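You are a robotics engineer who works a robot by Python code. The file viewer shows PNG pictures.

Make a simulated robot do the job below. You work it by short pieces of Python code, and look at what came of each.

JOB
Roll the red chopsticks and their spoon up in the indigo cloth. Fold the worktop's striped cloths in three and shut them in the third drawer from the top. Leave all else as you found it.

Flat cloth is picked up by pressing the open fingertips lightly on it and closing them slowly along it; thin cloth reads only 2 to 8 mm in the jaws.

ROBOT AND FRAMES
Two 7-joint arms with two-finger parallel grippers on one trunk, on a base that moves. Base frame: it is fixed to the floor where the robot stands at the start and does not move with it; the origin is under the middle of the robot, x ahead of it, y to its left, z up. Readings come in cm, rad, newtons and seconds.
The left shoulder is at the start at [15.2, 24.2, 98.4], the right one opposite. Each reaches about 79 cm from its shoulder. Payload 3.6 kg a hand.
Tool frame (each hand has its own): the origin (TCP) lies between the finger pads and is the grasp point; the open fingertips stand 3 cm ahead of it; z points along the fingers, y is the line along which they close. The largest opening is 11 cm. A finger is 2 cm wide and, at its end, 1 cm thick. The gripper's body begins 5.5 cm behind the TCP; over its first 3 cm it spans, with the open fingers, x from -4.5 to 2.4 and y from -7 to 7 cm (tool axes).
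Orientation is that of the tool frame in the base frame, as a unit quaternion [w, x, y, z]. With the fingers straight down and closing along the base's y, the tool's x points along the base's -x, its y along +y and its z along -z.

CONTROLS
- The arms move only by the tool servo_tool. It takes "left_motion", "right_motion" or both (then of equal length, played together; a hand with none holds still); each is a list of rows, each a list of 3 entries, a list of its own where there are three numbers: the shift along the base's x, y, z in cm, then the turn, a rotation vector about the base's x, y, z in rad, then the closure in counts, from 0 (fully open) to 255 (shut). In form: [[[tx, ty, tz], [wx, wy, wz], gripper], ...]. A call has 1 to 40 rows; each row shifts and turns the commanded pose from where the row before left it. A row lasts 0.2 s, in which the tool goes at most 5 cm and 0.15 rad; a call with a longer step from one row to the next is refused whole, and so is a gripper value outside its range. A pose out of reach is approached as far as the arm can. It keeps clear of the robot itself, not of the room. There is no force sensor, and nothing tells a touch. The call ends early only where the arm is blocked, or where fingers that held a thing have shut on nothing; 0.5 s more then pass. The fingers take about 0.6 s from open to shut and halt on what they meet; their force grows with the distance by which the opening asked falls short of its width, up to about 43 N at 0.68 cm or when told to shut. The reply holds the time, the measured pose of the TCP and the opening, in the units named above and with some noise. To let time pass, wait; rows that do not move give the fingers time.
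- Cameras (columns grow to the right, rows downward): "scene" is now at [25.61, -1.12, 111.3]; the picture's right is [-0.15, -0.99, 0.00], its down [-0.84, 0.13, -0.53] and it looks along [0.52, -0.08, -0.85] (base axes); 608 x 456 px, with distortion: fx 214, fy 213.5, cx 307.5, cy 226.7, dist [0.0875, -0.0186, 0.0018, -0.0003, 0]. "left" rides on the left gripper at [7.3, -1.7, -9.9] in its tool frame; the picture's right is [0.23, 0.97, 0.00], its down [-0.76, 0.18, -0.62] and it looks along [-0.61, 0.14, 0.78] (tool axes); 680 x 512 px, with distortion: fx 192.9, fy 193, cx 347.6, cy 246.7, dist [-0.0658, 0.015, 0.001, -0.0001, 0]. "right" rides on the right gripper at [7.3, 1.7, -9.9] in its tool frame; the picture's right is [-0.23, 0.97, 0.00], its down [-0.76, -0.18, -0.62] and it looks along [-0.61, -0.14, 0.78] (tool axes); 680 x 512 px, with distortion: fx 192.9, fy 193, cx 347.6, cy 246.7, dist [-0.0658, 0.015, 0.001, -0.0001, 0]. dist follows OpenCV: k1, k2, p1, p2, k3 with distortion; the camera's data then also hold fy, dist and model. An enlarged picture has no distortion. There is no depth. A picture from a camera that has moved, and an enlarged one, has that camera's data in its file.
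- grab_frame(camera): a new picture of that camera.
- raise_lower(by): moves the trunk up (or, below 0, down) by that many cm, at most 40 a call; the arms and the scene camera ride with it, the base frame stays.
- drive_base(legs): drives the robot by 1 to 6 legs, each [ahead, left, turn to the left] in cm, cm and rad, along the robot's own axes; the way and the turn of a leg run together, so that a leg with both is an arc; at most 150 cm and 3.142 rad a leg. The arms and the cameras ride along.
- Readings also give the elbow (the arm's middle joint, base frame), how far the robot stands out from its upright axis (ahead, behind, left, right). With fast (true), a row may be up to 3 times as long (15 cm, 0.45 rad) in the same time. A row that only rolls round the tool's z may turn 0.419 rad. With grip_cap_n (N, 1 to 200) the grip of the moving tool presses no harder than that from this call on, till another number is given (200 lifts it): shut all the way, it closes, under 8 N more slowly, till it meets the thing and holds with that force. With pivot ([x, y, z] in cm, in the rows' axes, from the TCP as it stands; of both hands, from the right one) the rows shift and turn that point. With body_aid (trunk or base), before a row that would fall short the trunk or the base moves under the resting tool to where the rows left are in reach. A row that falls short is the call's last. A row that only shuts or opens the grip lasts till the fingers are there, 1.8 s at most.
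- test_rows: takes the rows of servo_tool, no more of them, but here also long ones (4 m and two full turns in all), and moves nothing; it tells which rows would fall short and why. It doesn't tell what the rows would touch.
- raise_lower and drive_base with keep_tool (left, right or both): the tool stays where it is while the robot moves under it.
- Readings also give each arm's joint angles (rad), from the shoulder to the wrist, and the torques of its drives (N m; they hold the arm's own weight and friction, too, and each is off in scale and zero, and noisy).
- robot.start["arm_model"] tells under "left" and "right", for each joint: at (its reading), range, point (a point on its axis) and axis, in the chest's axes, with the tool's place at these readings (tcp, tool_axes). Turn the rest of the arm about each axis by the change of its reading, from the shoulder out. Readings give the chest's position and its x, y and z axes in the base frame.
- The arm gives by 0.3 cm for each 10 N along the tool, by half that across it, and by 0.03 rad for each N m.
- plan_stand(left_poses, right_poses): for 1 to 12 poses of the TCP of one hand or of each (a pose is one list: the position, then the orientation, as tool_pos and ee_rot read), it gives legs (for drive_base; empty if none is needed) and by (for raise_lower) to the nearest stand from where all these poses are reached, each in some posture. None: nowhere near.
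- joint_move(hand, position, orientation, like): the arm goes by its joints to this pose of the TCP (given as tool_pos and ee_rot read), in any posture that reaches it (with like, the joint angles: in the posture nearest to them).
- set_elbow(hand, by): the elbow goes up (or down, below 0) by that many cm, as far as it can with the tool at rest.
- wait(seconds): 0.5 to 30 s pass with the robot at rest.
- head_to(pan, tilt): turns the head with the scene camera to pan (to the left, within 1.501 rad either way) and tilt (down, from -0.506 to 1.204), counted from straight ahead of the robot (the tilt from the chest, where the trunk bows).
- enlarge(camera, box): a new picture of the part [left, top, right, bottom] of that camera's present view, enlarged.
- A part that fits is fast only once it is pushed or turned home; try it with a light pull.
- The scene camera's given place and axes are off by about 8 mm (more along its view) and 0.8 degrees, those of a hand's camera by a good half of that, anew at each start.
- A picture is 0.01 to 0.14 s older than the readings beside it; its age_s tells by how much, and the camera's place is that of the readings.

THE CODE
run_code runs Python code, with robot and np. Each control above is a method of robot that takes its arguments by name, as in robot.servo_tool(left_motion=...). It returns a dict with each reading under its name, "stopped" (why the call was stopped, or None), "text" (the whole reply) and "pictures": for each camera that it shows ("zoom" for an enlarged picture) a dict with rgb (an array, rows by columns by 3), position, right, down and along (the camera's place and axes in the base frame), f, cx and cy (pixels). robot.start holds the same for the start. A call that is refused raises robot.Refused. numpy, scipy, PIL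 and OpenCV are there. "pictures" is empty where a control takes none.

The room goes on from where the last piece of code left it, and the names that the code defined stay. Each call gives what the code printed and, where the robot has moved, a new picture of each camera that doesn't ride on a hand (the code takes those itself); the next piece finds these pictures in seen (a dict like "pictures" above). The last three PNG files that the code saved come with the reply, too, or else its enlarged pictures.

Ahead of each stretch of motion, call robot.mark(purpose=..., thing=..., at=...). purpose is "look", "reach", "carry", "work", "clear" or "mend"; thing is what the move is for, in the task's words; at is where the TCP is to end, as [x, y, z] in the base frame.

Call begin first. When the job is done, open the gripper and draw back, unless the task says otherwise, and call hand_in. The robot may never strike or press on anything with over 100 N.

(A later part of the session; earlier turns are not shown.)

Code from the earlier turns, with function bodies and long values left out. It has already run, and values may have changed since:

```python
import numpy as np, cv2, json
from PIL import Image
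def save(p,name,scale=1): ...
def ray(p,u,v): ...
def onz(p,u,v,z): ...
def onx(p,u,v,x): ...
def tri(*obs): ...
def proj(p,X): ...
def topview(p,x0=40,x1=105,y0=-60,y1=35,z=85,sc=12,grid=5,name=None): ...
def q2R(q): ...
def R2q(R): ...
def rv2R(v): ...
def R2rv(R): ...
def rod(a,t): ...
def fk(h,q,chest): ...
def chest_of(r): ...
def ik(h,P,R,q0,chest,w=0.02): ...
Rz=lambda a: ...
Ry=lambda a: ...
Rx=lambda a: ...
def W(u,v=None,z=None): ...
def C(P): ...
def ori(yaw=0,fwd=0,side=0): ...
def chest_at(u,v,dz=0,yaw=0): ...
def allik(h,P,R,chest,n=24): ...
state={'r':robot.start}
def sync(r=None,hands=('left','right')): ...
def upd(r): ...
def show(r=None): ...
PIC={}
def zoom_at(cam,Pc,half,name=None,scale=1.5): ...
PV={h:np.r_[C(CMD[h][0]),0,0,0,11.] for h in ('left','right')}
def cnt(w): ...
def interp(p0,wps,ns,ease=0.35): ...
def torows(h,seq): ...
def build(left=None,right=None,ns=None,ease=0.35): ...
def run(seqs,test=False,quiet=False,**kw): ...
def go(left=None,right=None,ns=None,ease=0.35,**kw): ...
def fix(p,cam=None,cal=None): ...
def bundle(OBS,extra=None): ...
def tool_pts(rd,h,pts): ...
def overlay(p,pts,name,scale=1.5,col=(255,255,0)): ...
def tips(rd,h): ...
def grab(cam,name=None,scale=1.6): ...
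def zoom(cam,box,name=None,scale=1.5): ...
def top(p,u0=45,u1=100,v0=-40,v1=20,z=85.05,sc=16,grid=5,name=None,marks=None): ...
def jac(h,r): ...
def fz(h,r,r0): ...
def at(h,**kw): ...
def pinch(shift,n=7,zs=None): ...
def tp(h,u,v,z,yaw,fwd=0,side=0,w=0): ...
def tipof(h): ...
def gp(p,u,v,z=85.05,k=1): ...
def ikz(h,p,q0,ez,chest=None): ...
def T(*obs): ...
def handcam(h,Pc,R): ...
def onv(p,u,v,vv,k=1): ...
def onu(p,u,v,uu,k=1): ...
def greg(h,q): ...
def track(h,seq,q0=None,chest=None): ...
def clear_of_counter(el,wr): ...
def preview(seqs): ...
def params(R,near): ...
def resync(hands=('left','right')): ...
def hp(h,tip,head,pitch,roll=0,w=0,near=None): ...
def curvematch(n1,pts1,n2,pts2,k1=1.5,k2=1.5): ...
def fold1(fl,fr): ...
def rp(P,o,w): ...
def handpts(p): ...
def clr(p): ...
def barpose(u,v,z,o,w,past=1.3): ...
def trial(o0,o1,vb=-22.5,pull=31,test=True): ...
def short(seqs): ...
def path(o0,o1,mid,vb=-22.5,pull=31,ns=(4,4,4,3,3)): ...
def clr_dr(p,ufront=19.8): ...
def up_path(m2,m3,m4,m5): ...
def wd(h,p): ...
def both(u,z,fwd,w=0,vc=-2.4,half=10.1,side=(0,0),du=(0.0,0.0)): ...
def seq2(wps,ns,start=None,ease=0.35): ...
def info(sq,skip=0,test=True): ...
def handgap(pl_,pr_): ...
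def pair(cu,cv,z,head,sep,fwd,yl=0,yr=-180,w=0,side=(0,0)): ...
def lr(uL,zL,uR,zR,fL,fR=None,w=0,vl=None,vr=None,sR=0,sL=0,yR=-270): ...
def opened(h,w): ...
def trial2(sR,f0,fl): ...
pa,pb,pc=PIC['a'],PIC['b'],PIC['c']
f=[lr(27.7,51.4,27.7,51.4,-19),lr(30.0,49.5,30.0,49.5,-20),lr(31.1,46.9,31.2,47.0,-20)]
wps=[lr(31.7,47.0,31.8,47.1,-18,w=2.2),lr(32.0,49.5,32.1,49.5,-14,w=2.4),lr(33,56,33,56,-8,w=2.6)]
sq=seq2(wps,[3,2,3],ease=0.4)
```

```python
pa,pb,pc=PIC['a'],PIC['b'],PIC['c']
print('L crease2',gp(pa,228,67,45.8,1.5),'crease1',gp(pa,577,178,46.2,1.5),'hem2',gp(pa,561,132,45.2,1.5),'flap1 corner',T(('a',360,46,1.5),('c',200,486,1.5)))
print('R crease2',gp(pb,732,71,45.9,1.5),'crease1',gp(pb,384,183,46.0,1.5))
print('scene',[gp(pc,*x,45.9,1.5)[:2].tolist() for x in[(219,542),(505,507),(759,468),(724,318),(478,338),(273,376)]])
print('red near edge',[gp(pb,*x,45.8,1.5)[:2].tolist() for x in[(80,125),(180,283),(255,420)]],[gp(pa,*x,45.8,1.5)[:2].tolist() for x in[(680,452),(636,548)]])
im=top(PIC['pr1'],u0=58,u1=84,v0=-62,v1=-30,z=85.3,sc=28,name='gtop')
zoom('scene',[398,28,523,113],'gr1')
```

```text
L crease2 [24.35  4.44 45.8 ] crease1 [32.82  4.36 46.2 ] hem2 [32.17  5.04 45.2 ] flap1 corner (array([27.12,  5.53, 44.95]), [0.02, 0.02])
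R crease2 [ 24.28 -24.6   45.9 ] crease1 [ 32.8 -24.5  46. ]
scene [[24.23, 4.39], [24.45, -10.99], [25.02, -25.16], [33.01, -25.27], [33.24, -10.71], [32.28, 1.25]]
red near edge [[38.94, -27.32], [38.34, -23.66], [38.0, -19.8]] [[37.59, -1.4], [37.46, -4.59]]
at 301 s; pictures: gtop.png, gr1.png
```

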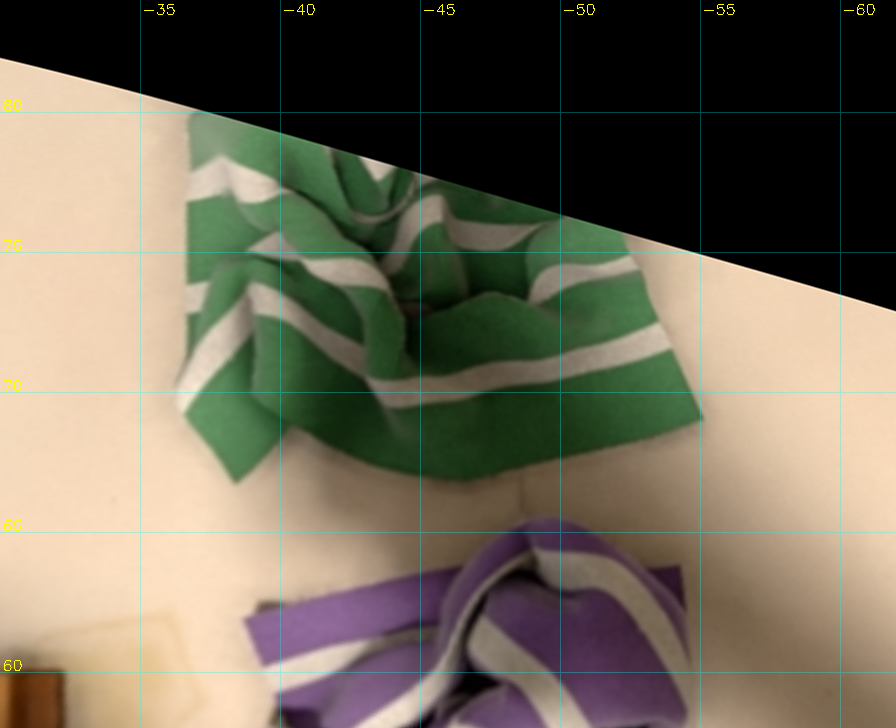

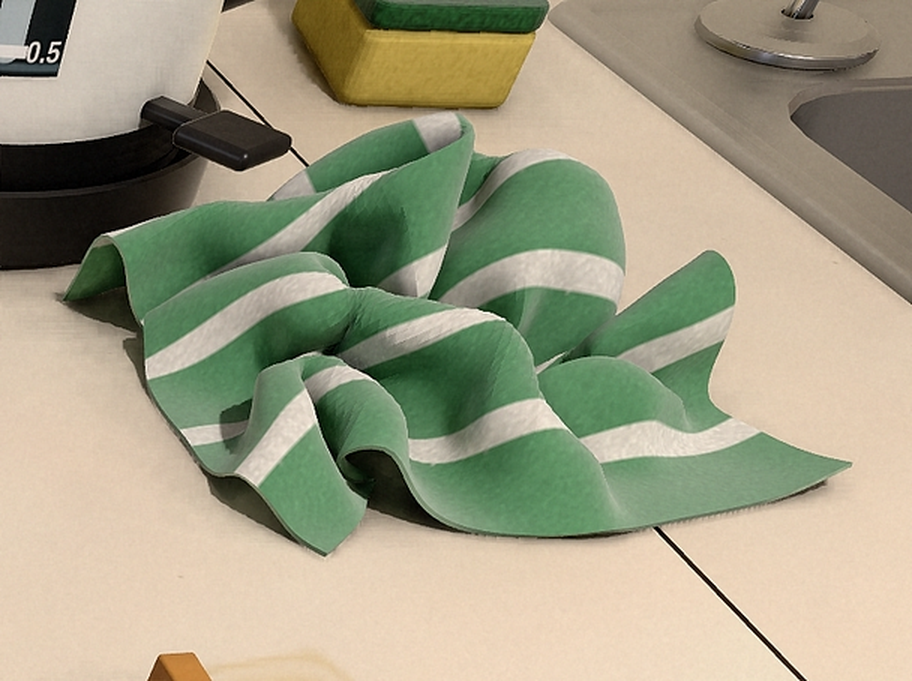

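```python
q=np.array(state['r']['right_joint angles']); ch=chest_of(state['r'])
print([ (j4,round(float(np.linalg.norm(fk('right',np.r_[q[:3],j4,q[4:]],ch)[2][5]-fk('right',np.r_[q[:3],j4,q[4:]],ch)[2][1])),1)) for j4 in(0.04,0.2,0.35,0.5,0.7)])
B0=np.array([-5.47,-4.03])
def shifted(wps,base):
    d=np.r_[B0-np.array(base),np.zeros(5)]; return [(w[0]+d,w[1]+d) for w in wps]
def tst(wps,ns,base):
    sq=seq2(shifted(wps,base),ns); tx=robot.test_rows(**{h+'_motion':torows(h,s) for h,s in sq.items()})['text']; preview(sq); print('   ',tx[:420].replace('\n',' | '))
for base in[(-2,-44),(-2,-48)]:
  for yR in(-270,-90):
    for sL in(0,-12,-22):
        vL,vR=-23.3,-39.9
        k=dict(yR=yR,sL=sL)
        wps=[lr(36,72,36,72,2,**k),lr(28.5,64,28.5,64,0,**k),lr(35.5,60,35.5,60,5,**k),lr(38,56.5,38,56.5,8,**k),lr(35,52.5,35,52.5,12,**k),lr(31.5,47,31.5,47,4,**k)]
        print('---',base,yR,sL); tst(wps,[14,4,4,3,3,4],base)
```

```text
0.35, 60.1), (0.5, 59.6), (0.7, 58.4)]
--- (-2, -44) -270 0
left q_end [ 1.08  0.89 -1.78  2.15  0.91 -1.45  0.39] elbow_end [23. 43. 81.] min clear 11.4 j5 range 0.87 2.03 j7 0.39 0.67 err 1.12 0.206
right q_end [ 1.27  0.04 -1.97  1.69 -2.86  1.6   3.  ] elbow_end [ 33. -26.  78.] min clear 8.5 j5 range -2.86 -2.30 j7 2.69 3.00 err 0.13 0.067
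    left hand would fall short: row 12, 13, 15, 16, 17, 18 (row 12: joint 4 at its end (1 is at the shoulder); short by 1.4 cm and 0.017 rad; another posture of the arm reaches the last pose; with body_aid the robot looks for a place from which the rows are in reach) | right hand would fall short: row 27, 28 (row 27: joint 5, 7 at its end (1 is at the shoulder); short by 0.7 cm and 0.017 rad; the last pose is in reach with
--- (-2, -44) -270 -12
left q_end [ 0.94  1.03 -1.62  2.14  0.84 -1.1   0.08] elbow_end [19. 46. 83.] min clear 11.4 j5 range 0.77 1.95 j7 0.08 0.61 err 1.15 0.210
right q_end [ 1.27  0.04 -1.97  1.69 -2.86  1.6   3.  ] elbow_end [ 33. -26.  78.] min clear 8.5 j5 range -2.86 -2.30 j7 2.69 3.00 err 0.13 0.067
    left hand would fall short: row 11, 12, 13, 15, 16, 17 (row 11: joint 4 at its end (1 is at the shoulder); short by 1.4 cm and 0.017 rad; another posture of the arm reaches the last pose; with body_aid the robot looks for a place from which the rows are in reach) | right hand would fall short: row 27, 28 (row 27: joint 5, 7 at its end (1 is at the shoulder); short by 0.7 cm and 0.017 rad; the last pose is in reach with
--- (-2, -44) -270 -22
left q_end [ 0.88  1.11 -1.57  2.09  0.88 -0.78 -0.19] elbow_end [18. 47. 84.] min clear 11.4 j5 range 0.77 1.90 j7 -0.27 0.59 err 0.86 0.158
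right q_end [ 1.27  0.04 -1.97  1.69 -2.86  1.6   3.  ] elbow_end [ 33. -26.  78.] min clear 8.5 j5 range -2.86 -2.30 j7 2.69 3.00 err 0.13 0.067
    left hand would fall short: row 11, 12, 14, 15, 16, 17 (row 11: joint 4 at its end (1 is at the shoulder); short by 0.9 cm and 0.017 rad; another posture of the arm reaches the last pose; with body_aid the robot looks for a place from which the rows are in reach) | right hand would fall short: row 27, 28 (row 27: joint 5, 7 at its end (1 is at the shoulder); short by 0.7 cm and 0.017 rad; the last pose is in reach with
--- (-2, -44) -90 0
left q_end [ 1.08  0.89 -1.78  2.15  0.91 -1.45  0.39] elbow_end [23. 43. 81.] min clear 11.4 j5 range 0.87 2.03 j7 0.39 0.67 err 1.12 0.206
right q_end [ 1.68 -0.27 -2.44  1.69 -2.39  1.06  0.45] elbow_end [ 38. -18.  88.] min clear 9.9 j5 range -2.46 -1.85 j7 0.09 2.59 err 0.00 0.000
    left hand would fall short: row 12, 13, 14, 15, 16, 17, 18, 19, 20, 21 (row 12: joint 4 at its end (1 is at the shoulder); short by 1.4 cm and 0.017 rad; another posture of the arm reaches the last pose; with body_aid the robot looks for a place from which the rows are in reach)
--- (-2, -44) -90 -12
left q_end [ 0.94  1.03 -1.62  2.14  0.84 -1.1   0.08] elbow_end [19. 46. 83.] min clear 11.4 j5 range 0.77 1.95 j7 0.08 0.61 err 1.15 0.210
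right q_end [ 1.68 -0.27 -2.44  1.69 -2.39  1.06  0.45] elbow_end [ 38. -18.  88.] min clear 9.9 j5 range -2.46 -1.85 j7 0.09 2.59 err 0.00 0.000
    left hand would fall short: row 11, 12, 13, 14, 15, 16, 17, 18, 19, 20 (row 11: joint 4 at its end (1 is at the shoulder); short by 1.4 cm and 0.017 rad; another posture of the arm reaches the last pose; with body_aid the robot looks for a place from which the rows are in reach)
--- (-2, -44) -90 -22
left q_end [ 0.88  1.11 -1.57  2.09  0.88 -0.78 -0.19] elbow_end [18. 47. 84.] min clear 11.4 j5 range 0.77 1.90 j7 -0.27 0.59 err 0.86 0.158
right q_end [ 1.68 -0.27 -2.44  1.69 -2.39  1.06  0.45] elbow_end [ 38. -18.  88.] min clear 9.9 j5 range -2.46 -1.85 j7 0.09 2.59 err 0.00 0.000
    left hand would fall short: row 11, 12, 13, 14, 15, 16, 17, 18, 19, 20 (row 11: joint 4 at its end (1 is at the shoulder); short by 0.9 cm and 0.017 rad; another posture of the arm reaches the last pose; with body_aid the robot looks for a place from which the rows are in reach)
--- (-2, -48) -270 0
left q_end [ 1.    1.02 -1.69  2.16  0.88 -1.36  0.24] elbow_end [20. 45. 83.] min clear 11.4 j5 range 0.83 2.03 j7 0.23 0.64 err 1.21 0.222
right q_end [ 1.24 -0.08 -1.96  1.56 -2.84  1.6   2.99] elbow_end [ 33. -23.  78.] min clear 9.0 j5 range -2.86 -2.29 j7 2.70 3.00 err 0.08 0.041
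    left hand would fall short: row 11, 12, 13, 15, 16, 17 (row 11: joint 4 at its end (1 is at the shoulder); short by 1.7 cm and 0.017 rad; another posture of the arm reaches the last pose; with body_aid the robot looks for a place from which the rows are in reach) | right hand would fall short: row 28 (row 28: joint 5, 7 at its end (1 is at the shoulder); short by 1.6 cm and 0.017 rad; the last pose is in reach with the
--- (-2, -48) -270 -12
left q_end [ 0.92  1.14 -1.6   2.12  0.86 -0.98 -0.05] elbow_end [18. 48. 85.] min clear 11.4 j5 range 0.77 1.96 j7 -0.16 0.60 err 0.99 0.182
right q_end [ 1.24 -0.08 -1.96  1.56 -2.84  1.6   2.99] elbow_end [ 33. -23.  78.] min clear 9.0 j5 range -2.86 -2.29 j7 2.70 3.00 err 0.08 0.041
    left hand would fall short: row 11, 12, 13, 15, 16, 17 (row 11: joint 4 at its end (1 is at the shoulder); short by 2.0 cm and 0.017 rad; another posture of the arm reaches the last pose; with body_aid the robot looks for a place from which the rows are in reach) | right hand would fall short: row 28 (row 28: joint 5, 7 at its end (1 is at the shoulder); short by 1.6 cm and 0.017 rad; the last pose is in reach with the
--- (-2, -48) -270 -22
left q_end [ 0.93  1.21 -1.63  2.06  0.95 -0.65 -0.34] elbow_end [17. 49. 87.] min clear 11.4 j5 range 0.83 1.91 j7 -0.46 0.59 err 0.56 0.104
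right q_end [ 1.24 -0.08 -1.96  1.56 -2.84  1.6   2.99] elbow_end [ 33. -23.  78.] min clear 9.0 j5 range -2.86 -2.29 j7 2.70 3.00 err 0.08 0.041
    left hand would fall short: row 15, 16, 17 (row 15: joint 4 at its end (1 is at the shoulder); short by 1.6 cm and 0.0 rad; another posture of the arm reaches the last pose; with body_aid the robot looks for a place from which the rows are in reach) | right hand would fall short: row 28 (row 28: joint 5, 7 at its end (1 is at the shoulder); short by 1.6 cm and 0.017 rad; the last pose is in reach with the trunk moved b
--- (-2, -48) -90 0
left q_end [ 1.    1.02 -1.69  2.16  0.88 -1.36  0.24] elbow_end [20. 45. 83.] min clear 11.4 j5 range 0.83 2.03 j7 0.23 0.64 err 1.21 0.222
right q_end [ 1.66 -0.37 -2.42  1.56 -2.28  1.06  0.38] elbow_end [ 36. -15.  88.] min clear 10.7 j5 range -2.39 -1.83 j7 0.06 2.60 err 0.00 0.000
    left hand would fall short: row 11, 12, 13, 14, 15, 16, 17, 18, 19, 20, 21 (row 11: joint 4 at its end (1 is at the shoulder); short by 1.7 cm and 0.0 rad; another posture of the arm reaches the last pose; with body_aid the robot looks for a place from which the rows are in reach)
--- (-2, -48) -90 -12
left q_end [ 0.92  1.14 -1.6   2.12  0.86 -0.98 -0.05] elbow_end [18. 48. 85.] min clear 11.4 j5 range 0.77 1.96 j7 -0.16 0.60 err 0.99 0.182
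right q_end [ 1.66 -0.37 -2.42  1.56 -2.28  1.06  0.38] elbow_end [ 36. -15.  88.] min clear 10.7 j5 range -2.39 -1.83 j7 0.06 2.60 err 0.00 0.000
    left hand would fall short: row 11, 12, 13, 14, 15, 16, 17, 18, 19, 20 (row 11: joint 4 at its end (1 is at the shoulder); short by 2.0 cm and 0.035 rad; another posture of the arm reaches the last pose; with body_aid the robot looks for a place from which the rows are in reach)
--- (-2, -48) -90 -22
left q_end [ 0.93  1.21 -1.63  2.06  0.95 -0.65 -0.34] elbow_end [17. 49. 87.] min clear 11.4 j5 range 0.83 1.91 j7 -0.46 0.59 err 0.56 0.104
right q_end [ 1.66 -0.37 -2.42  1.56 -2.28  1.06  0.38] elbow_end [ 36. -15.  88.] min clear 10.7 j5 range -2.39 -1.83 j7 0.06 2.60 err 0.00 0.000
    left hand would fall short: row 15, 16, 17, 18, 19 (row 15: joint 4 at its end (1 is at the shoulder); short by 1.6 cm and 0.0 rad; another posture of the arm reaches the last pose; with body_aid the robot looks for a place from which the rows are in reach)
at 301 s; pictures: scene
```

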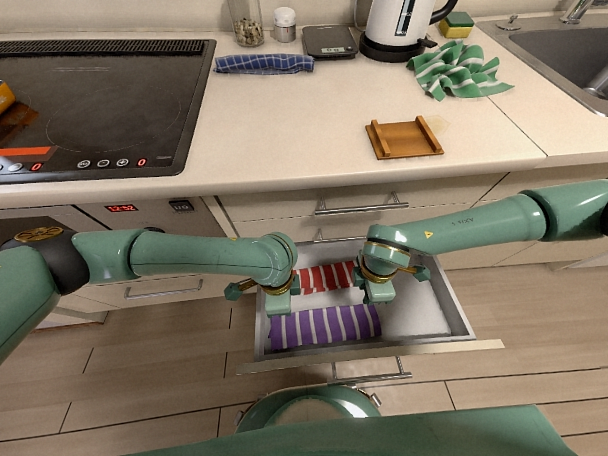

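```python
def tst(wps,ns,base,pv=False):
    sq=seq2(shifted(wps,base),ns); tx=robot.test_rows(**{h+'_motion':torows(h,s) for h,s in sq.items()})['text']
    if pv: preview(sq)
    return ' | '.join(x[:120] for x in tx.split('\n'))
vL,vR=-23.3,-39.9
for base in[(-5.5,-24),(-5.5,-31.6),(-5.5,-38),(-5.5,-44)]:
  for yR,sL,sR in[(-90,0,0),(-90,-12,0),(-90,-10,10),(-270,-10,10)]:
        k=dict(yR=yR,sL=sL,sR=sR)
        wps=[lr(37,80,37,80,0,**k),lr(33,70,33,70,-3,**k),lr(29,64,29,64,-4,**k),lr(35.5,60,35.5,60,3,**k),lr(38,56.5,38,56.5,6,**k),lr(35,52.5,35,52.5,8,**k),lr(31.5,47,31.5,47,4,**k)]
        print(base,yR,sL,sR,tst(wps,[16,4,3,4,3,3,4],base))
```

```text
(-5.5, -24) -90 0 0 every row is in reach
(-5.5, -24) -90 -12 0 every row is in reach
(-5.5, -24) -90 -10 10 every row is in reach
(-5.5, -24) -270 -10 10 every row is in reach
(-5.5, -31.6) -90 0 0 every row is in reach
(-5.5, -31.6) -90 -12 0 every row is in reach
(-5.5, -31.6) -90 -10 10 every row is in reach
(-5.5, -31.6) -270 -10 10 every row is in reach
(-5.5, -38) -90 0 0 every row is in reach
(-5.5, -38) -90 -12 0 every row is in reach
(-5.5, -38) -90 -10 10 every row is in reach
(-5.5, -38) -270 -10 10 every row is in reach
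(-5.5, -44) -90 0 0 every row is in reach
(-5.5, -44) -90 -12 0 every row is in reach
(-5.5, -44) -90 -10 10 left hand would fall short: row 22 (row 22: joint 4 at its end (1 is at the shoulder); short by 0.9 cm and 0.0 rad; anot
(-5.5, -44) -270 -10 10 left hand would fall short: row 22 (row 22: joint 4 at its end (1 is at the shoulder); short by 0.9 cm and 0.0 rad; anot
at 301 s; pictures: scene
```

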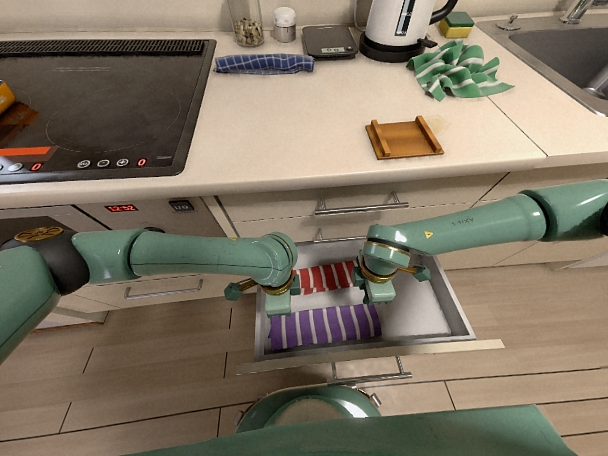

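```python
base=(-1.5,-44)
for sL,sR in[(0,0),(-6,6)]:
    g=(tp('left',68.3,-38.6,85.0,-45,1,sL,2.9),tp('right',69.9,-53.3,85.0,-257,0,sR,2.9))
    vL,vR=-36.8,-58.2
    wps=[lr(38,74,38,74,0,vl=-38,vr=-56),lr(42,93,42,93,8,vl=-38,vr=-56),lr(64,93,66,93,12,vl=-38,vr=-54),g,lr(62,105,62,105,25),lr(52,115,52,115,35),lr(58,108,58,108,30),lr(70,91,70,91,15),lr(62,86.5,62,86.5,30),lr(65.5,85.2,65.5,85.2,-3,vl=-39.2,vr=-55.8)]
    print(sL,sR,tst(wps,[4,4,5,4,5,4,3,4,3,4],base,True))
```

```text
left q_end [ 2.03  0.04 -1.36  0.84  2.37 -2.3   0.08] elbow_end [ 41.  19. 102.] min clear 9.8 j5 range 1.72 2.63 j7 -0.00 0.90 err 0.00 0.000
right q_end [ 2.19  0.28 -1.73  1.06 -1.96  2.01  1.67] elbow_end [ 40. -34. 105.] min clear 11.6 j5 range -2.39 -1.86 j7 1.30 2.78 err 0.00 0.000
0 0 every row is in reach
left q_end [ 2.04  0.04 -1.37  0.84  2.37 -2.29  0.07] elbow_end [ 41.  19. 102.] min clear 9.8 j5 range 1.72 2.63 j7 -0.01 0.90 err 0.00 0.000
right q_end [ 2.19  0.28 -1.73  1.06 -1.96  2.01  1.67] elbow_end [ 40. -34. 105.] min clear 11.6 j5 range -2.39 -1.86 j7 1.34 2.78 err 0.00 0.000
-6 6 every row is in reach
at 301 s; pictures: scene
```

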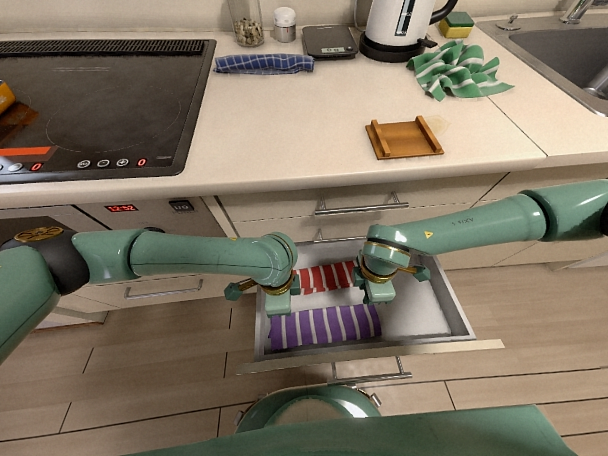

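```python
hovL=tp('left',58,3,93,-60,8,0,2.9); hovR=tp('right',59.5,-14,93,-262,8,0,2.9)
L=[tp('left',36,2,74,-90,-2,0,2.7),tp('left',41,3,90,-82,6,0,2.9),hovL]
Rr=[tp('right',36,-19,74,-270,-3,2,2.7),tp('right',41,-16.5,90,-268,5,0,2.9),hovR]
sq=build(L,Rr,[5,5,6],ease=0.3)
if info(sq):
    robot.mark(purpose='reach',thing='green striped cloth',at=W(hovR[:3]+[4,-40,0]).tolist())
    r=run(sq); print(C(r['right_elbow']),C(r['left_elbow']))
    if not r['stopped']:
        r=upd(robot.drive_base(legs=[[0,-40,0],[3.8,0,0]])); resync(); show()
        b=r['robot x, y, heading']; print('base',C([b[0],b[1],0]),b[2]); print(PV)
        ch=chest_of(state['r']); SH={h:C(fk(h,state['r'][h+'_joint angles'],ch)[2][1]) for h in('left','right')}
        grab('left','gl1'); grab('right','gr1')
```

```text
left clr [ 9.9  3.3  5.9  3.7  6.1 13. ] wd 32.7 step 4.5 0.081
right clr [ 9.7  3.2  5.5  3.4  6.  12.3] wd 28.5 step 4.5 0.036
left q_end [ 2.29  0.28 -1.54  1.31  2.45 -2.1   0.71] elbow_end [ 39.  26. 109.] min clear 9.9 j5 range 1.71 2.54 j7 0.63 0.83 err 0.00 0.000
right q_end [ 2.38  0.35 -1.73  1.31 -1.92  1.93  1.75] elbow_end [ 38. -36. 111.] min clear 10.8 j5 range -2.38 -1.88 j7 1.75 2.67 err 0.00 0.000
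every row is in reach
left rows 16 max step 4.47 cm 0.081 rad
right rows 16 max step 4.46 cm 0.036 rad
t 304.4 stopped None
  left uvz [57.55  2.9  96.29] err [-0.03 -0.1  -0.03] rot [ 0.003  0.004 -0.002] w 2.84 q [2.28, 0.27, -1.53, 1.31, 2.45, -2.11, 0.72] tau [15.97, 1.38, 5.99, -1.44, -0.24, 0.12, -0.03]
  right uvz [ 59.05 -14.08  95.6 ] err [-0.03 -0.08 -0.02] rot [ 0.     0.002 -0.004] w 2.8 q [2.38, 0.35, -1.73, 1.32, -1.92, 1.94, 1.76] tau [15.61, 0.07, 5.47, -1.03, -0.13, -0.45, 0.39]
[ 37.7209904  -35.85354911 110.61      ] [ 38.91356313  26.06481546 108.7       ]
t 308.0 stopped None
  left uvz [ 61.51 -37.01  96.31] err [0. 0. 0.] rot [0. 0. 0.] w 2.84 q [2.28, 0.27, -1.53, 1.31, 2.45, -2.11, 0.72] tau [15.76, 0.28, 6.01, -1.45, -0.21, 0.04, -0.07]
  right uvz [ 63.09 -53.95  95.6 ] err [0. 0. 0.] rot [0. 0. 0.] w 2.8 q [2.38, 0.35, -1.73, 1.32, -1.93, 1.93, 1.76] tau [15.67, -0.23, 5.17, -1.01, -0.09, -0.41, 0.4]
base [ -1.43658524 -43.94365851   0.        ] 0.17
{'left': array([ 61.50669159, -37.00507788,  96.31      , -59.86326222,
         7.86261592,   0.29292723,   2.9       ]), 'right': array([ 6.30939054e+01, -5.39529879e+01,  9.56000000e+01, -2.61986766e+02,
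        8.03285049e+00, -7.81373920e-03,  2.90000000e+00])}
at 308 s; pictures: scene, gl1.png, gr1.png
```

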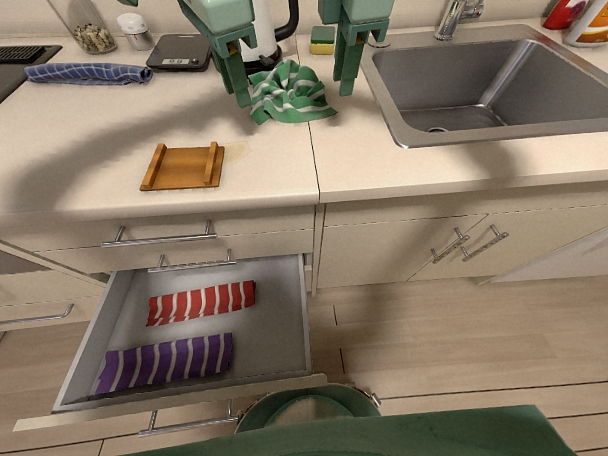

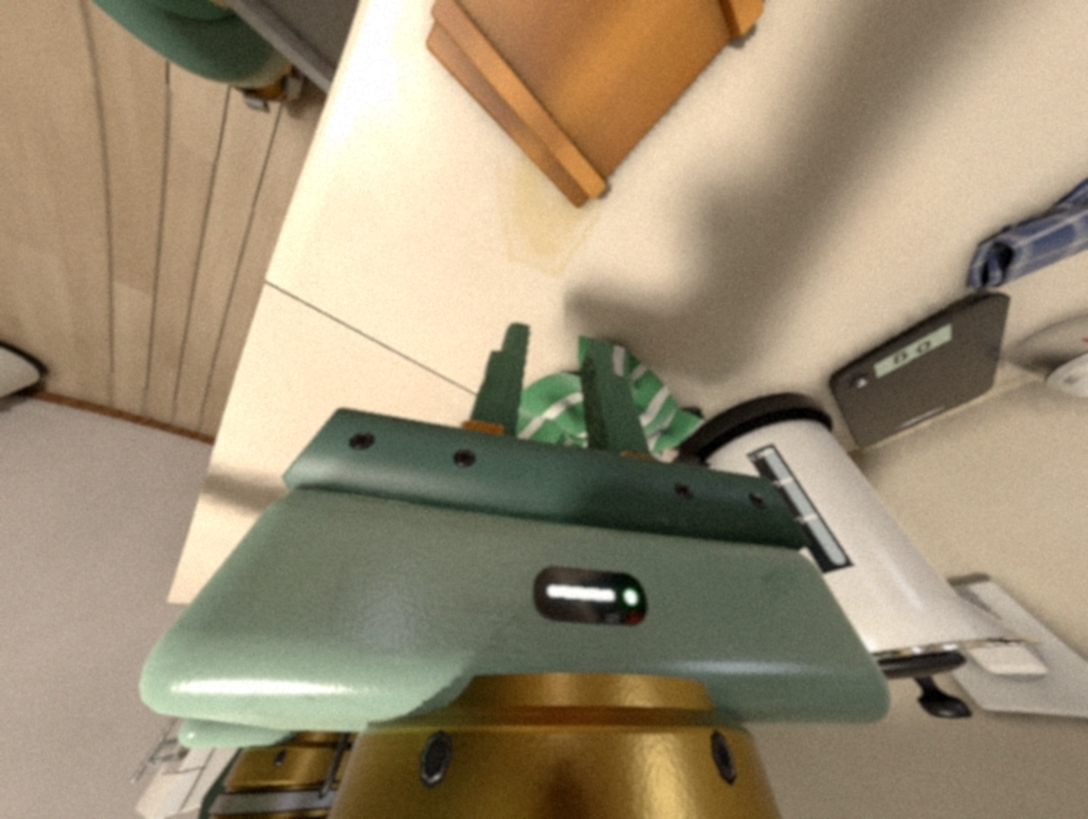

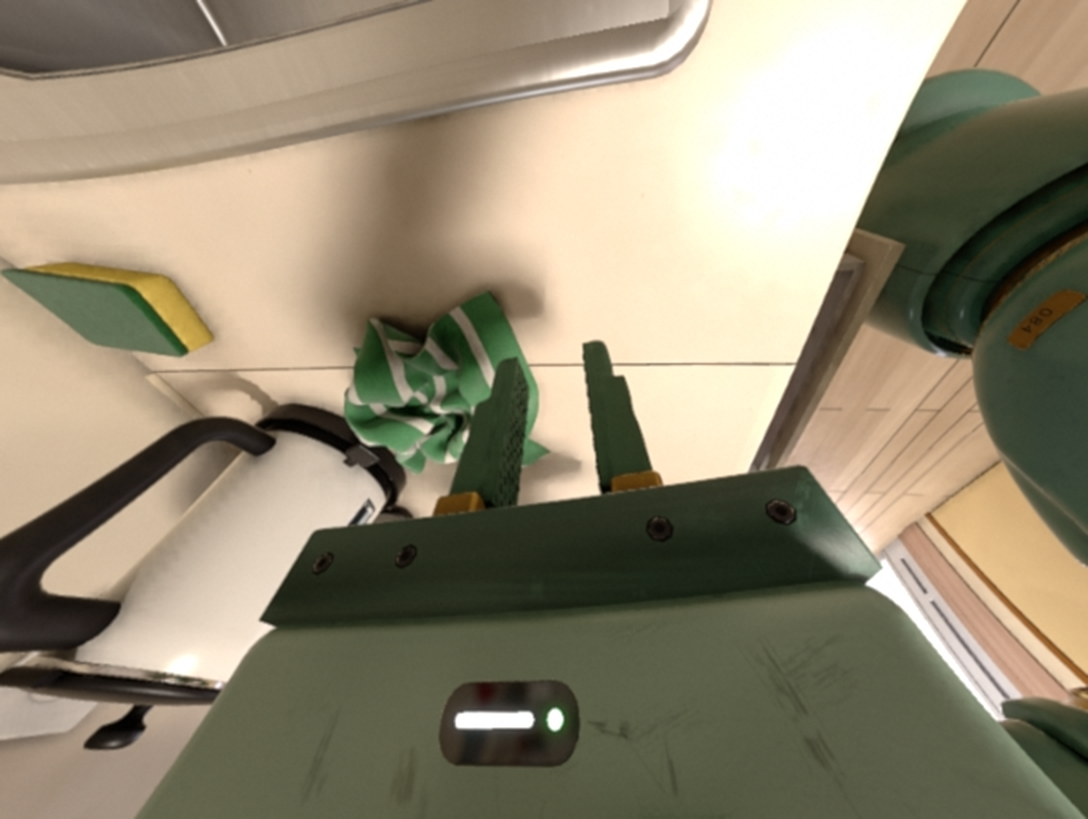

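```python
zoom('scene',[240,60,345,138],'gs2'); zoom('right',[200,165,360,305],'gr2'); zoom('scene',[242,95,292,133],'gs3')
```

```text
at 308 s; pictures: gs2.png, gr2.png, gs3.png
```

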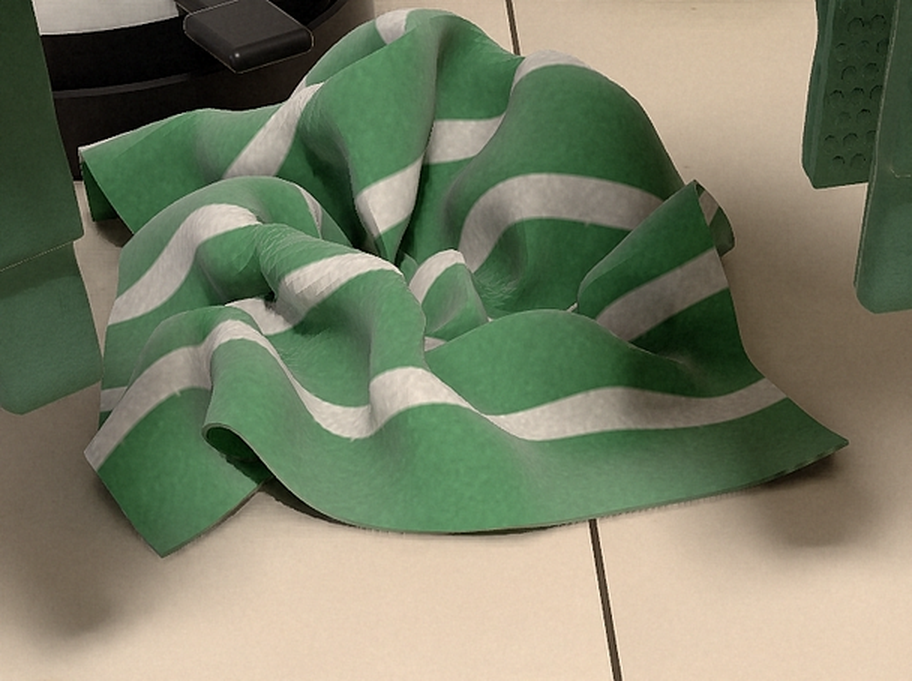

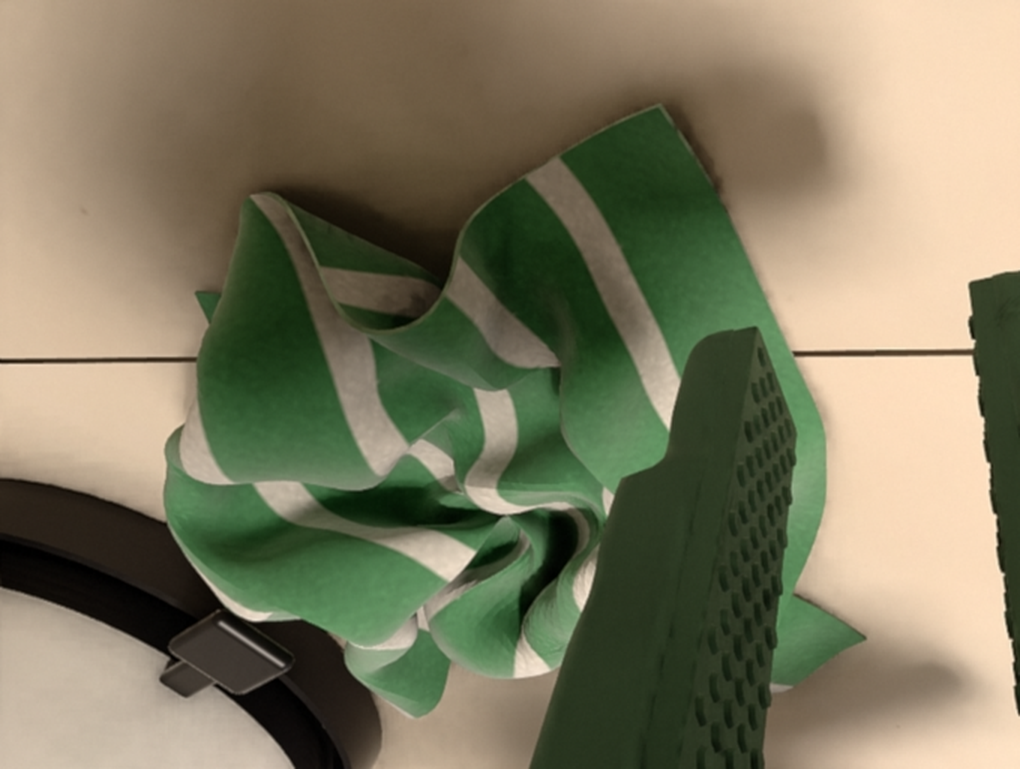

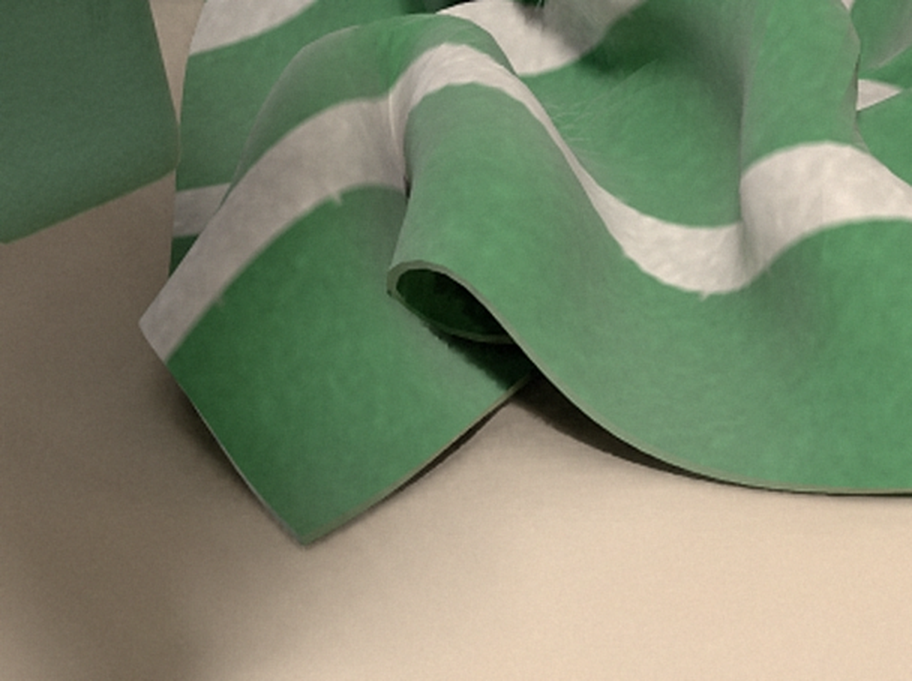

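```python
print('G1',T(('gs2',162,557,1.5),('gr2',866,638,1.5)),T(('gs3',303,545,1.5),('gr0',328,563,1.5)),gp(PIC['gl1'],579,336,85.2,1.6))
print('G1 stripe',T(('gs3',165,362,1.5),('gr0',255,490,1.5)),T(('gs3',140,322,1.5),('gr0',236,478,1.5)))
print('loop',T(('gs3',390,280,1.5),('gr0',340,462,1.5)),'edge',gp(PIC['gs3'],525,380,85.5,1.5),gp(PIC['gs3'],420,465,85.4,1.5),gp(PIC['gr2'],795,594,85.5,1.5))
print('ridge',T(('gs3',447,44,1.5),('gr0',345,368,1.5)))
print('G3',T(('gs2',848,443,1.5),('gr2',661,104,1.5)),'stripe',T(('gs2',786,397,1.5),('gr2',559,156,1.5)),T(('gs2',766,378,1.5),('gr2',526,178,1.5)))
print('edge',[gp(PIC['gr2'],*x,z,1.5).tolist() for x,z in[((700,160),85.5),((725,210),85.4),((790,345),85.3)]],[gp(PIC['gs2'],*x,z,1.5).tolist() for x,z in[((790,472),85.5),((700,496),85.3),((595,518),85.3)]])
print('kettle lever',T(('gs2',235,70,1.5),('gr2',245,693,1.5)),T(('gs2',312,48,1.5),('gr2',292,660,1.5)))
```

```text
G1 (array([ 66.6 , -38.37,  84.92]), [0.01, 0.01]) (array([ 66.69, -38.34,  84.91]), [0.05, 0.05]) [ 66.65 -38.28  85.2 ]
G1 stripe (array([ 69.16, -36.84,  85.69]), [0.07, 0.07]) (array([ 69.85, -36.53,  85.73]), [0.03, 0.03])
loop (array([ 69.88, -39.47,  86.04]), [0.01, 0.01]) edge [ 68.63 -40.95  85.5 ] [ 67.22 -39.75  85.4 ] [ 68.31 -40.88  85.5 ]
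ridge (array([ 72.79, -40.27,  87.16]), [0.01, 0.01])
G3 (array([ 68.77, -55.19,  85.6 ]), [0.0, 0.0]) stripe (array([ 71.43, -54.09,  85.31]), [0.02, 0.02]) (array([ 72.3 , -53.67,  85.36]), [0.01, 0.01])
edge [[68.25, -53.96, 85.5], [67.98, -52.78, 85.4], [67.14, -49.26, 85.3]] [[67.82, -53.63, 85.5], [67.34, -51.37, 85.3], [66.67, -48.75, 85.3]]
kettle lever (array([ 83.81, -40.28,  88.77]), [0.63, 0.63]) (array([ 80.7 , -42.66,  89.91]), [0.12, 0.12])
at 308 s; pictures: none, as the robot has not moved
```

```python
print('kettle lever',T(('gs2',235,70,1.5),('gr2',292,660,1.5)),T(('gs2',312,48,1.5),('gr2',222,612,1.5)))
aL=tp('left',68.15,-38.85,86.9,-52,2.2,1.6,2.9); aR=tp('right',69.15,-53.5,86.6,-253,1,0.3,2.8)
mL=tp('left',66.8,-38.4,90,-54,4,1.2,2.9); mR=tp('right',68,-53.6,90,-255,3,0.2,2.8)
sq=build([mL,aL],[mR,aR],[4,4],ease=0.25); print(min(handgap(a,b) for a,b in zip(sq['left'],sq['right'])))
if info(sq):
    robot.mark(purpose='reach',thing='green striped cloth (two corners)',at=W(aR[:3]-[0,0,1.6]).tolist())
    r=run(sq); r0=r
    zoom('left',[290,150,420,280],'a'); zoom('right',[270,150,410,290],'b'); zoom('scene',[240,75,350,135],'c')
```

```text
kettle lever (array([ 82.88, -40.52,  88.45]), [0.04, 0.04]) (array([ 83.98, -42.59,  88.48]), [0.02, 0.02])
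3.0485555403467277
left clr [53.6 22.  31.4  2.1  5.1 42. ] wd 52.1 step 1.9 0.039
right clr [54.3 22.5 31.3  1.2  4.2 41.1] wd 51.9 step 1.8 0.048
left q_end [ 2.14 -0.   -1.56  0.73  2.38 -2.12  0.55] elbow_end [ 44. -22. 105.] min clear 19.3 j5 range 2.38 2.45 j7 0.55 0.71 err 0.00 0.000
right q_end [ 2.22  0.13 -1.81  0.81 -1.87  1.94  1.31] elbow_end [ 44. -69. 106.] min clear 20.9 j5 range -1.92 -1.87 j7 1.31 1.70 err 0.00 0.000
every row is in reach
left rows 8 max step 1.91 cm 0.039 rad
right rows 8 max step 1.76 cm 0.048 rad
t 310.0 stopped None
  left uvz [ 68.07 -38.96  90.19] err [ 0.03 -0.03 -0.06] rot [ 0.001  0.001 -0.005] w 2.84 q [2.14, -0.0, -1.55, 0.74, 2.37, -2.12, 0.56] tau [17.84, 1.09, 4.31, -1.23, -0.22, 0.03, -0.02]
  right uvz [ 69.06 -53.53  89.24] err [-0.04 -0.01 -0.01] rot [0.    0.002 0.002] w 2.8 q [2.22, 0.14, -1.82, 0.83, -1.87, 1.94, 1.31] tau [18.83, 0.51, 3.78, -0.72, 0.02, -0.32, 0.41]
at 310 s; pictures: scene, a.png, b.png, c.png
```

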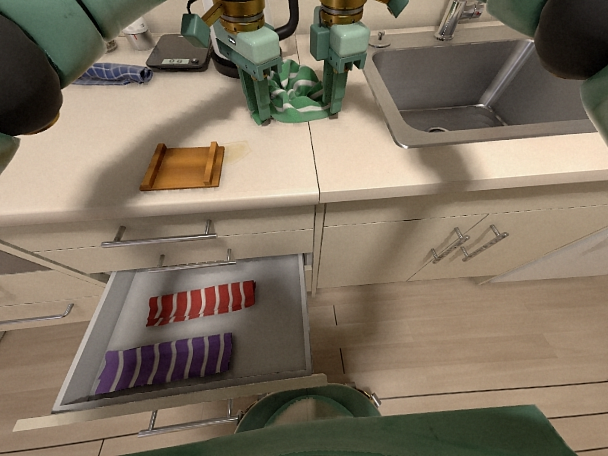

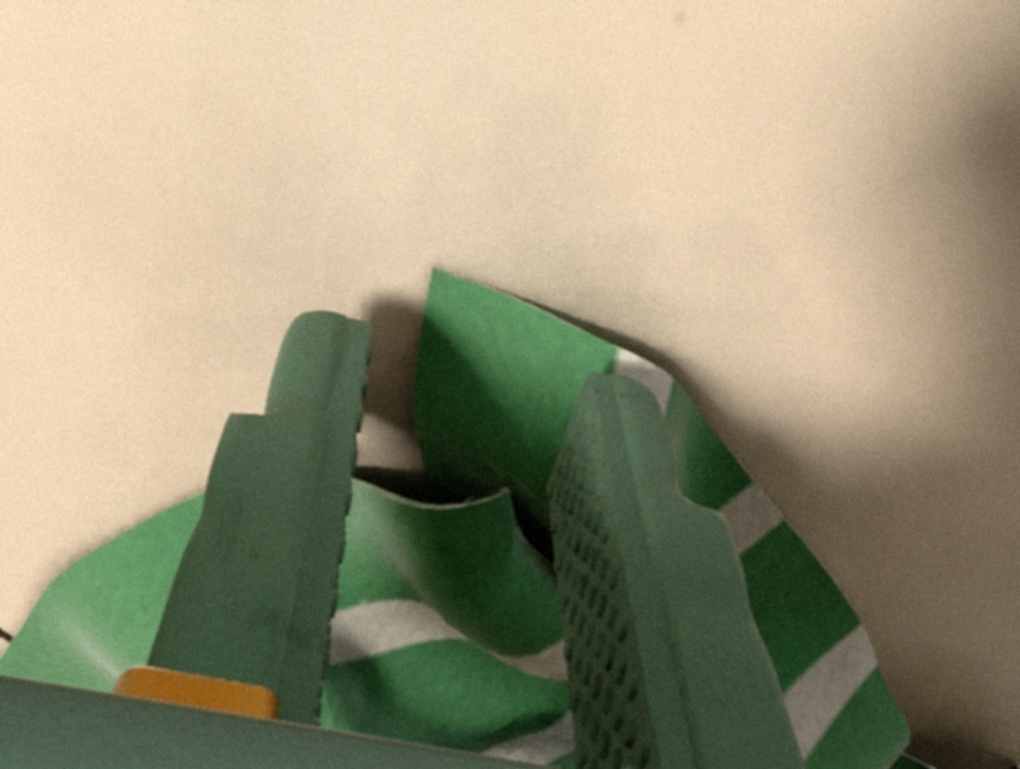

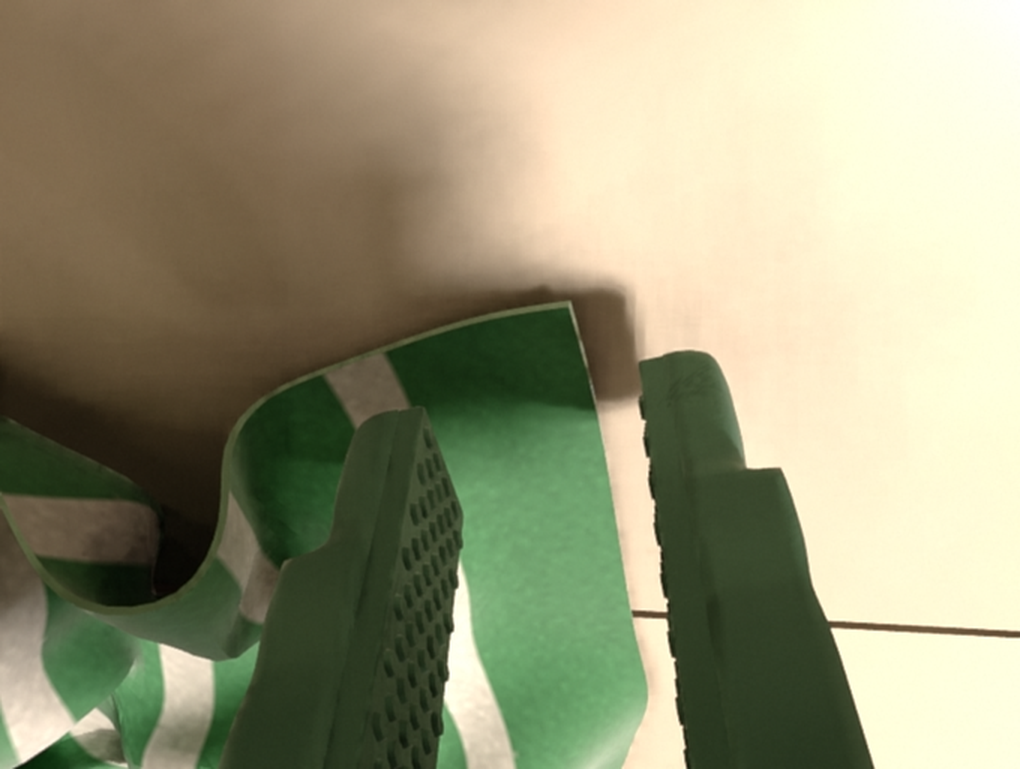

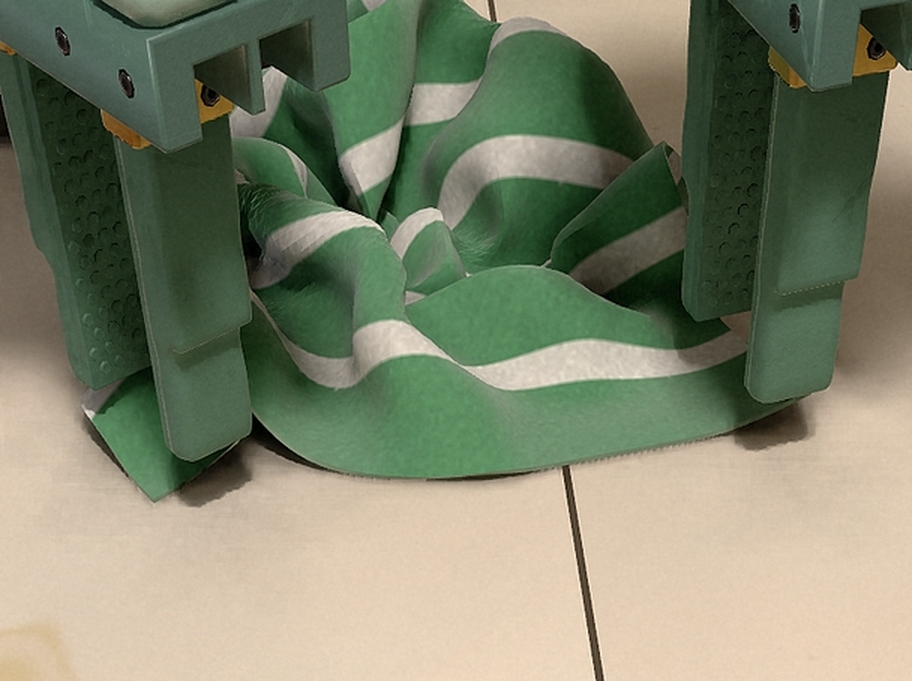

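```python
def foot(h,z): 
    P=tips(state['r'],h).copy(); Q=P.copy(); Q[:,2]=z; return P,Q
for h,n in(('left','a'),('right','b')):
    P,Q=foot(h,85.2); p=PIC[n]
    im=np.array(Image.fromarray(p['rgb']).resize((int(p['rgb'].shape[1]*1.5),int(p['rgb'].shape[0]*1.5)),Image.LANCZOS))
    for pts_,col in((P,(255,255,0)),(Q,(255,0,255))):
        for u,v in proj(fix(p),pts_): cv2.circle(im,(int((u+.5)*1.5-.5),int((v+.5)*1.5-.5)),4,col,-1)
    Image.fromarray(im).save('ov_'+h+'.png')
```

```text
at 310 s; pictures: ov_left.png, ov_right.png
```

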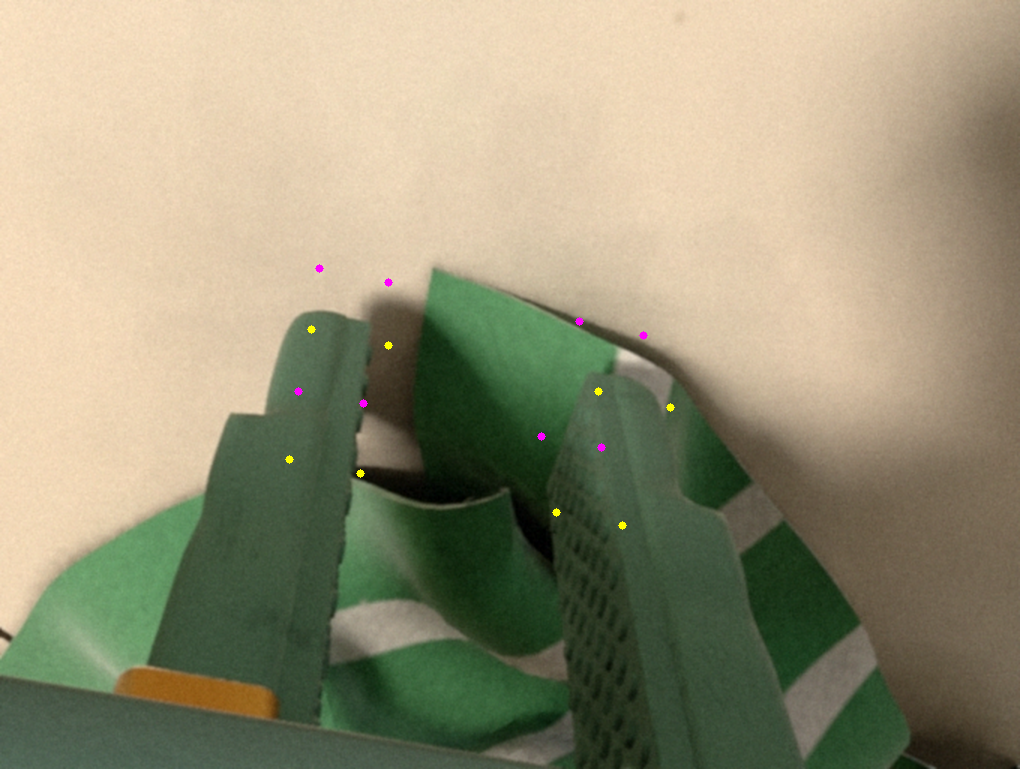

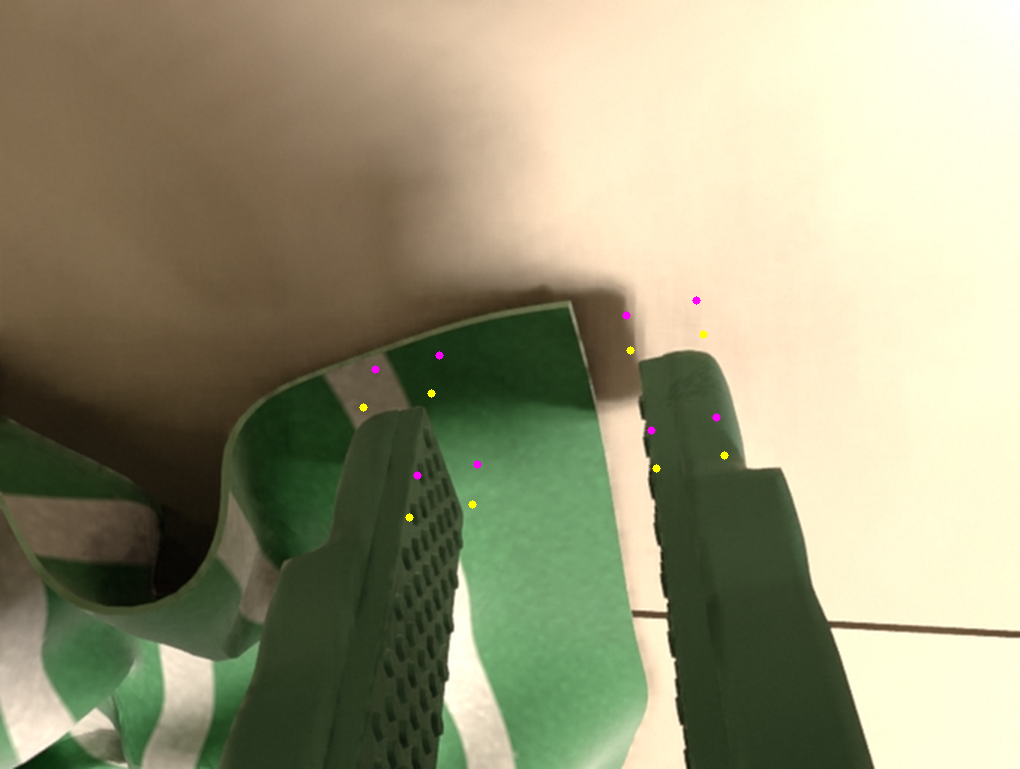

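```python
gL=tp('left',68.82,-38.9,85.0,-52,2.2,1.6,2.9); gR=tp('right',69.6,-53.37,84.9,-253,1,0.3,2.8)
mL=gL.copy(); mL[2]+=1.1; mL[0]-=0.1; mR=gR.copy(); mR[2]+=1.0; mR[0]-=0.1
sq=build([mL,gL],[mR,gR],[2,3],ease=0.3)
if info(sq):
    r=run(sq); print(fz('left',r,r0),fz('right',r,r0))
    zoom('left',[290,150,420,280],'a'); zoom('right',[270,150,410,290],'b'); zoom('scene',[240,75,350,135],'c')
```

```text
left clr [53.7 22.  30.4  0.2  3.2 40.1] wd 58.3 step 0.5 0.000
right clr [54.  22.3 30.3  0.   2.5 39.4] wd 57.5 step 0.4 0.000
left q_end [ 2.11 -0.02 -1.56  0.69  2.32 -2.08  0.51] elbow_end [ 45. -23. 103.] min clear 18.1 j5 range 2.32 2.36 j7 0.51 0.54 err 0.00 0.000
right q_end [ 2.19  0.12 -1.82  0.79 -1.87  1.91  1.31] elbow_end [ 45. -69. 105.] min clear 19.8 j5 range -1.87 -1.87 j7 1.30 1.31 err 0.00 0.000
every row is in reach
left rows 5 max step 0.54 cm 0.000 rad
right rows 5 max step 0.45 cm 0.000 rad
t 311.4 stopped None
  left uvz [ 68.7  -38.99  88.46] err [-0.   -0.01  0.11] rot [-0.002 -0.    -0.005] w 2.82 q [2.11, -0.02, -1.55, 0.7, 2.32, -2.08, 0.51] tau [15.55, 1.14, 3.46, -0.65, 0.16, -0.04, 0.01]
  right uvz [ 69.53 -53.38  87.53] err [-0.02  0.   -0.02] rot [ 0.    -0.001  0.002] w 2.82 q [2.19, 0.13, -1.82, 0.8, -1.87, 1.91, 1.32] tau [18.23, 0.27, 3.76, -0.6, 0.03, -0.33, 0.41]
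4.228858923337213 0.9877678469775427
at 311 s; pictures: scene, a.png, b.png, c.png
```

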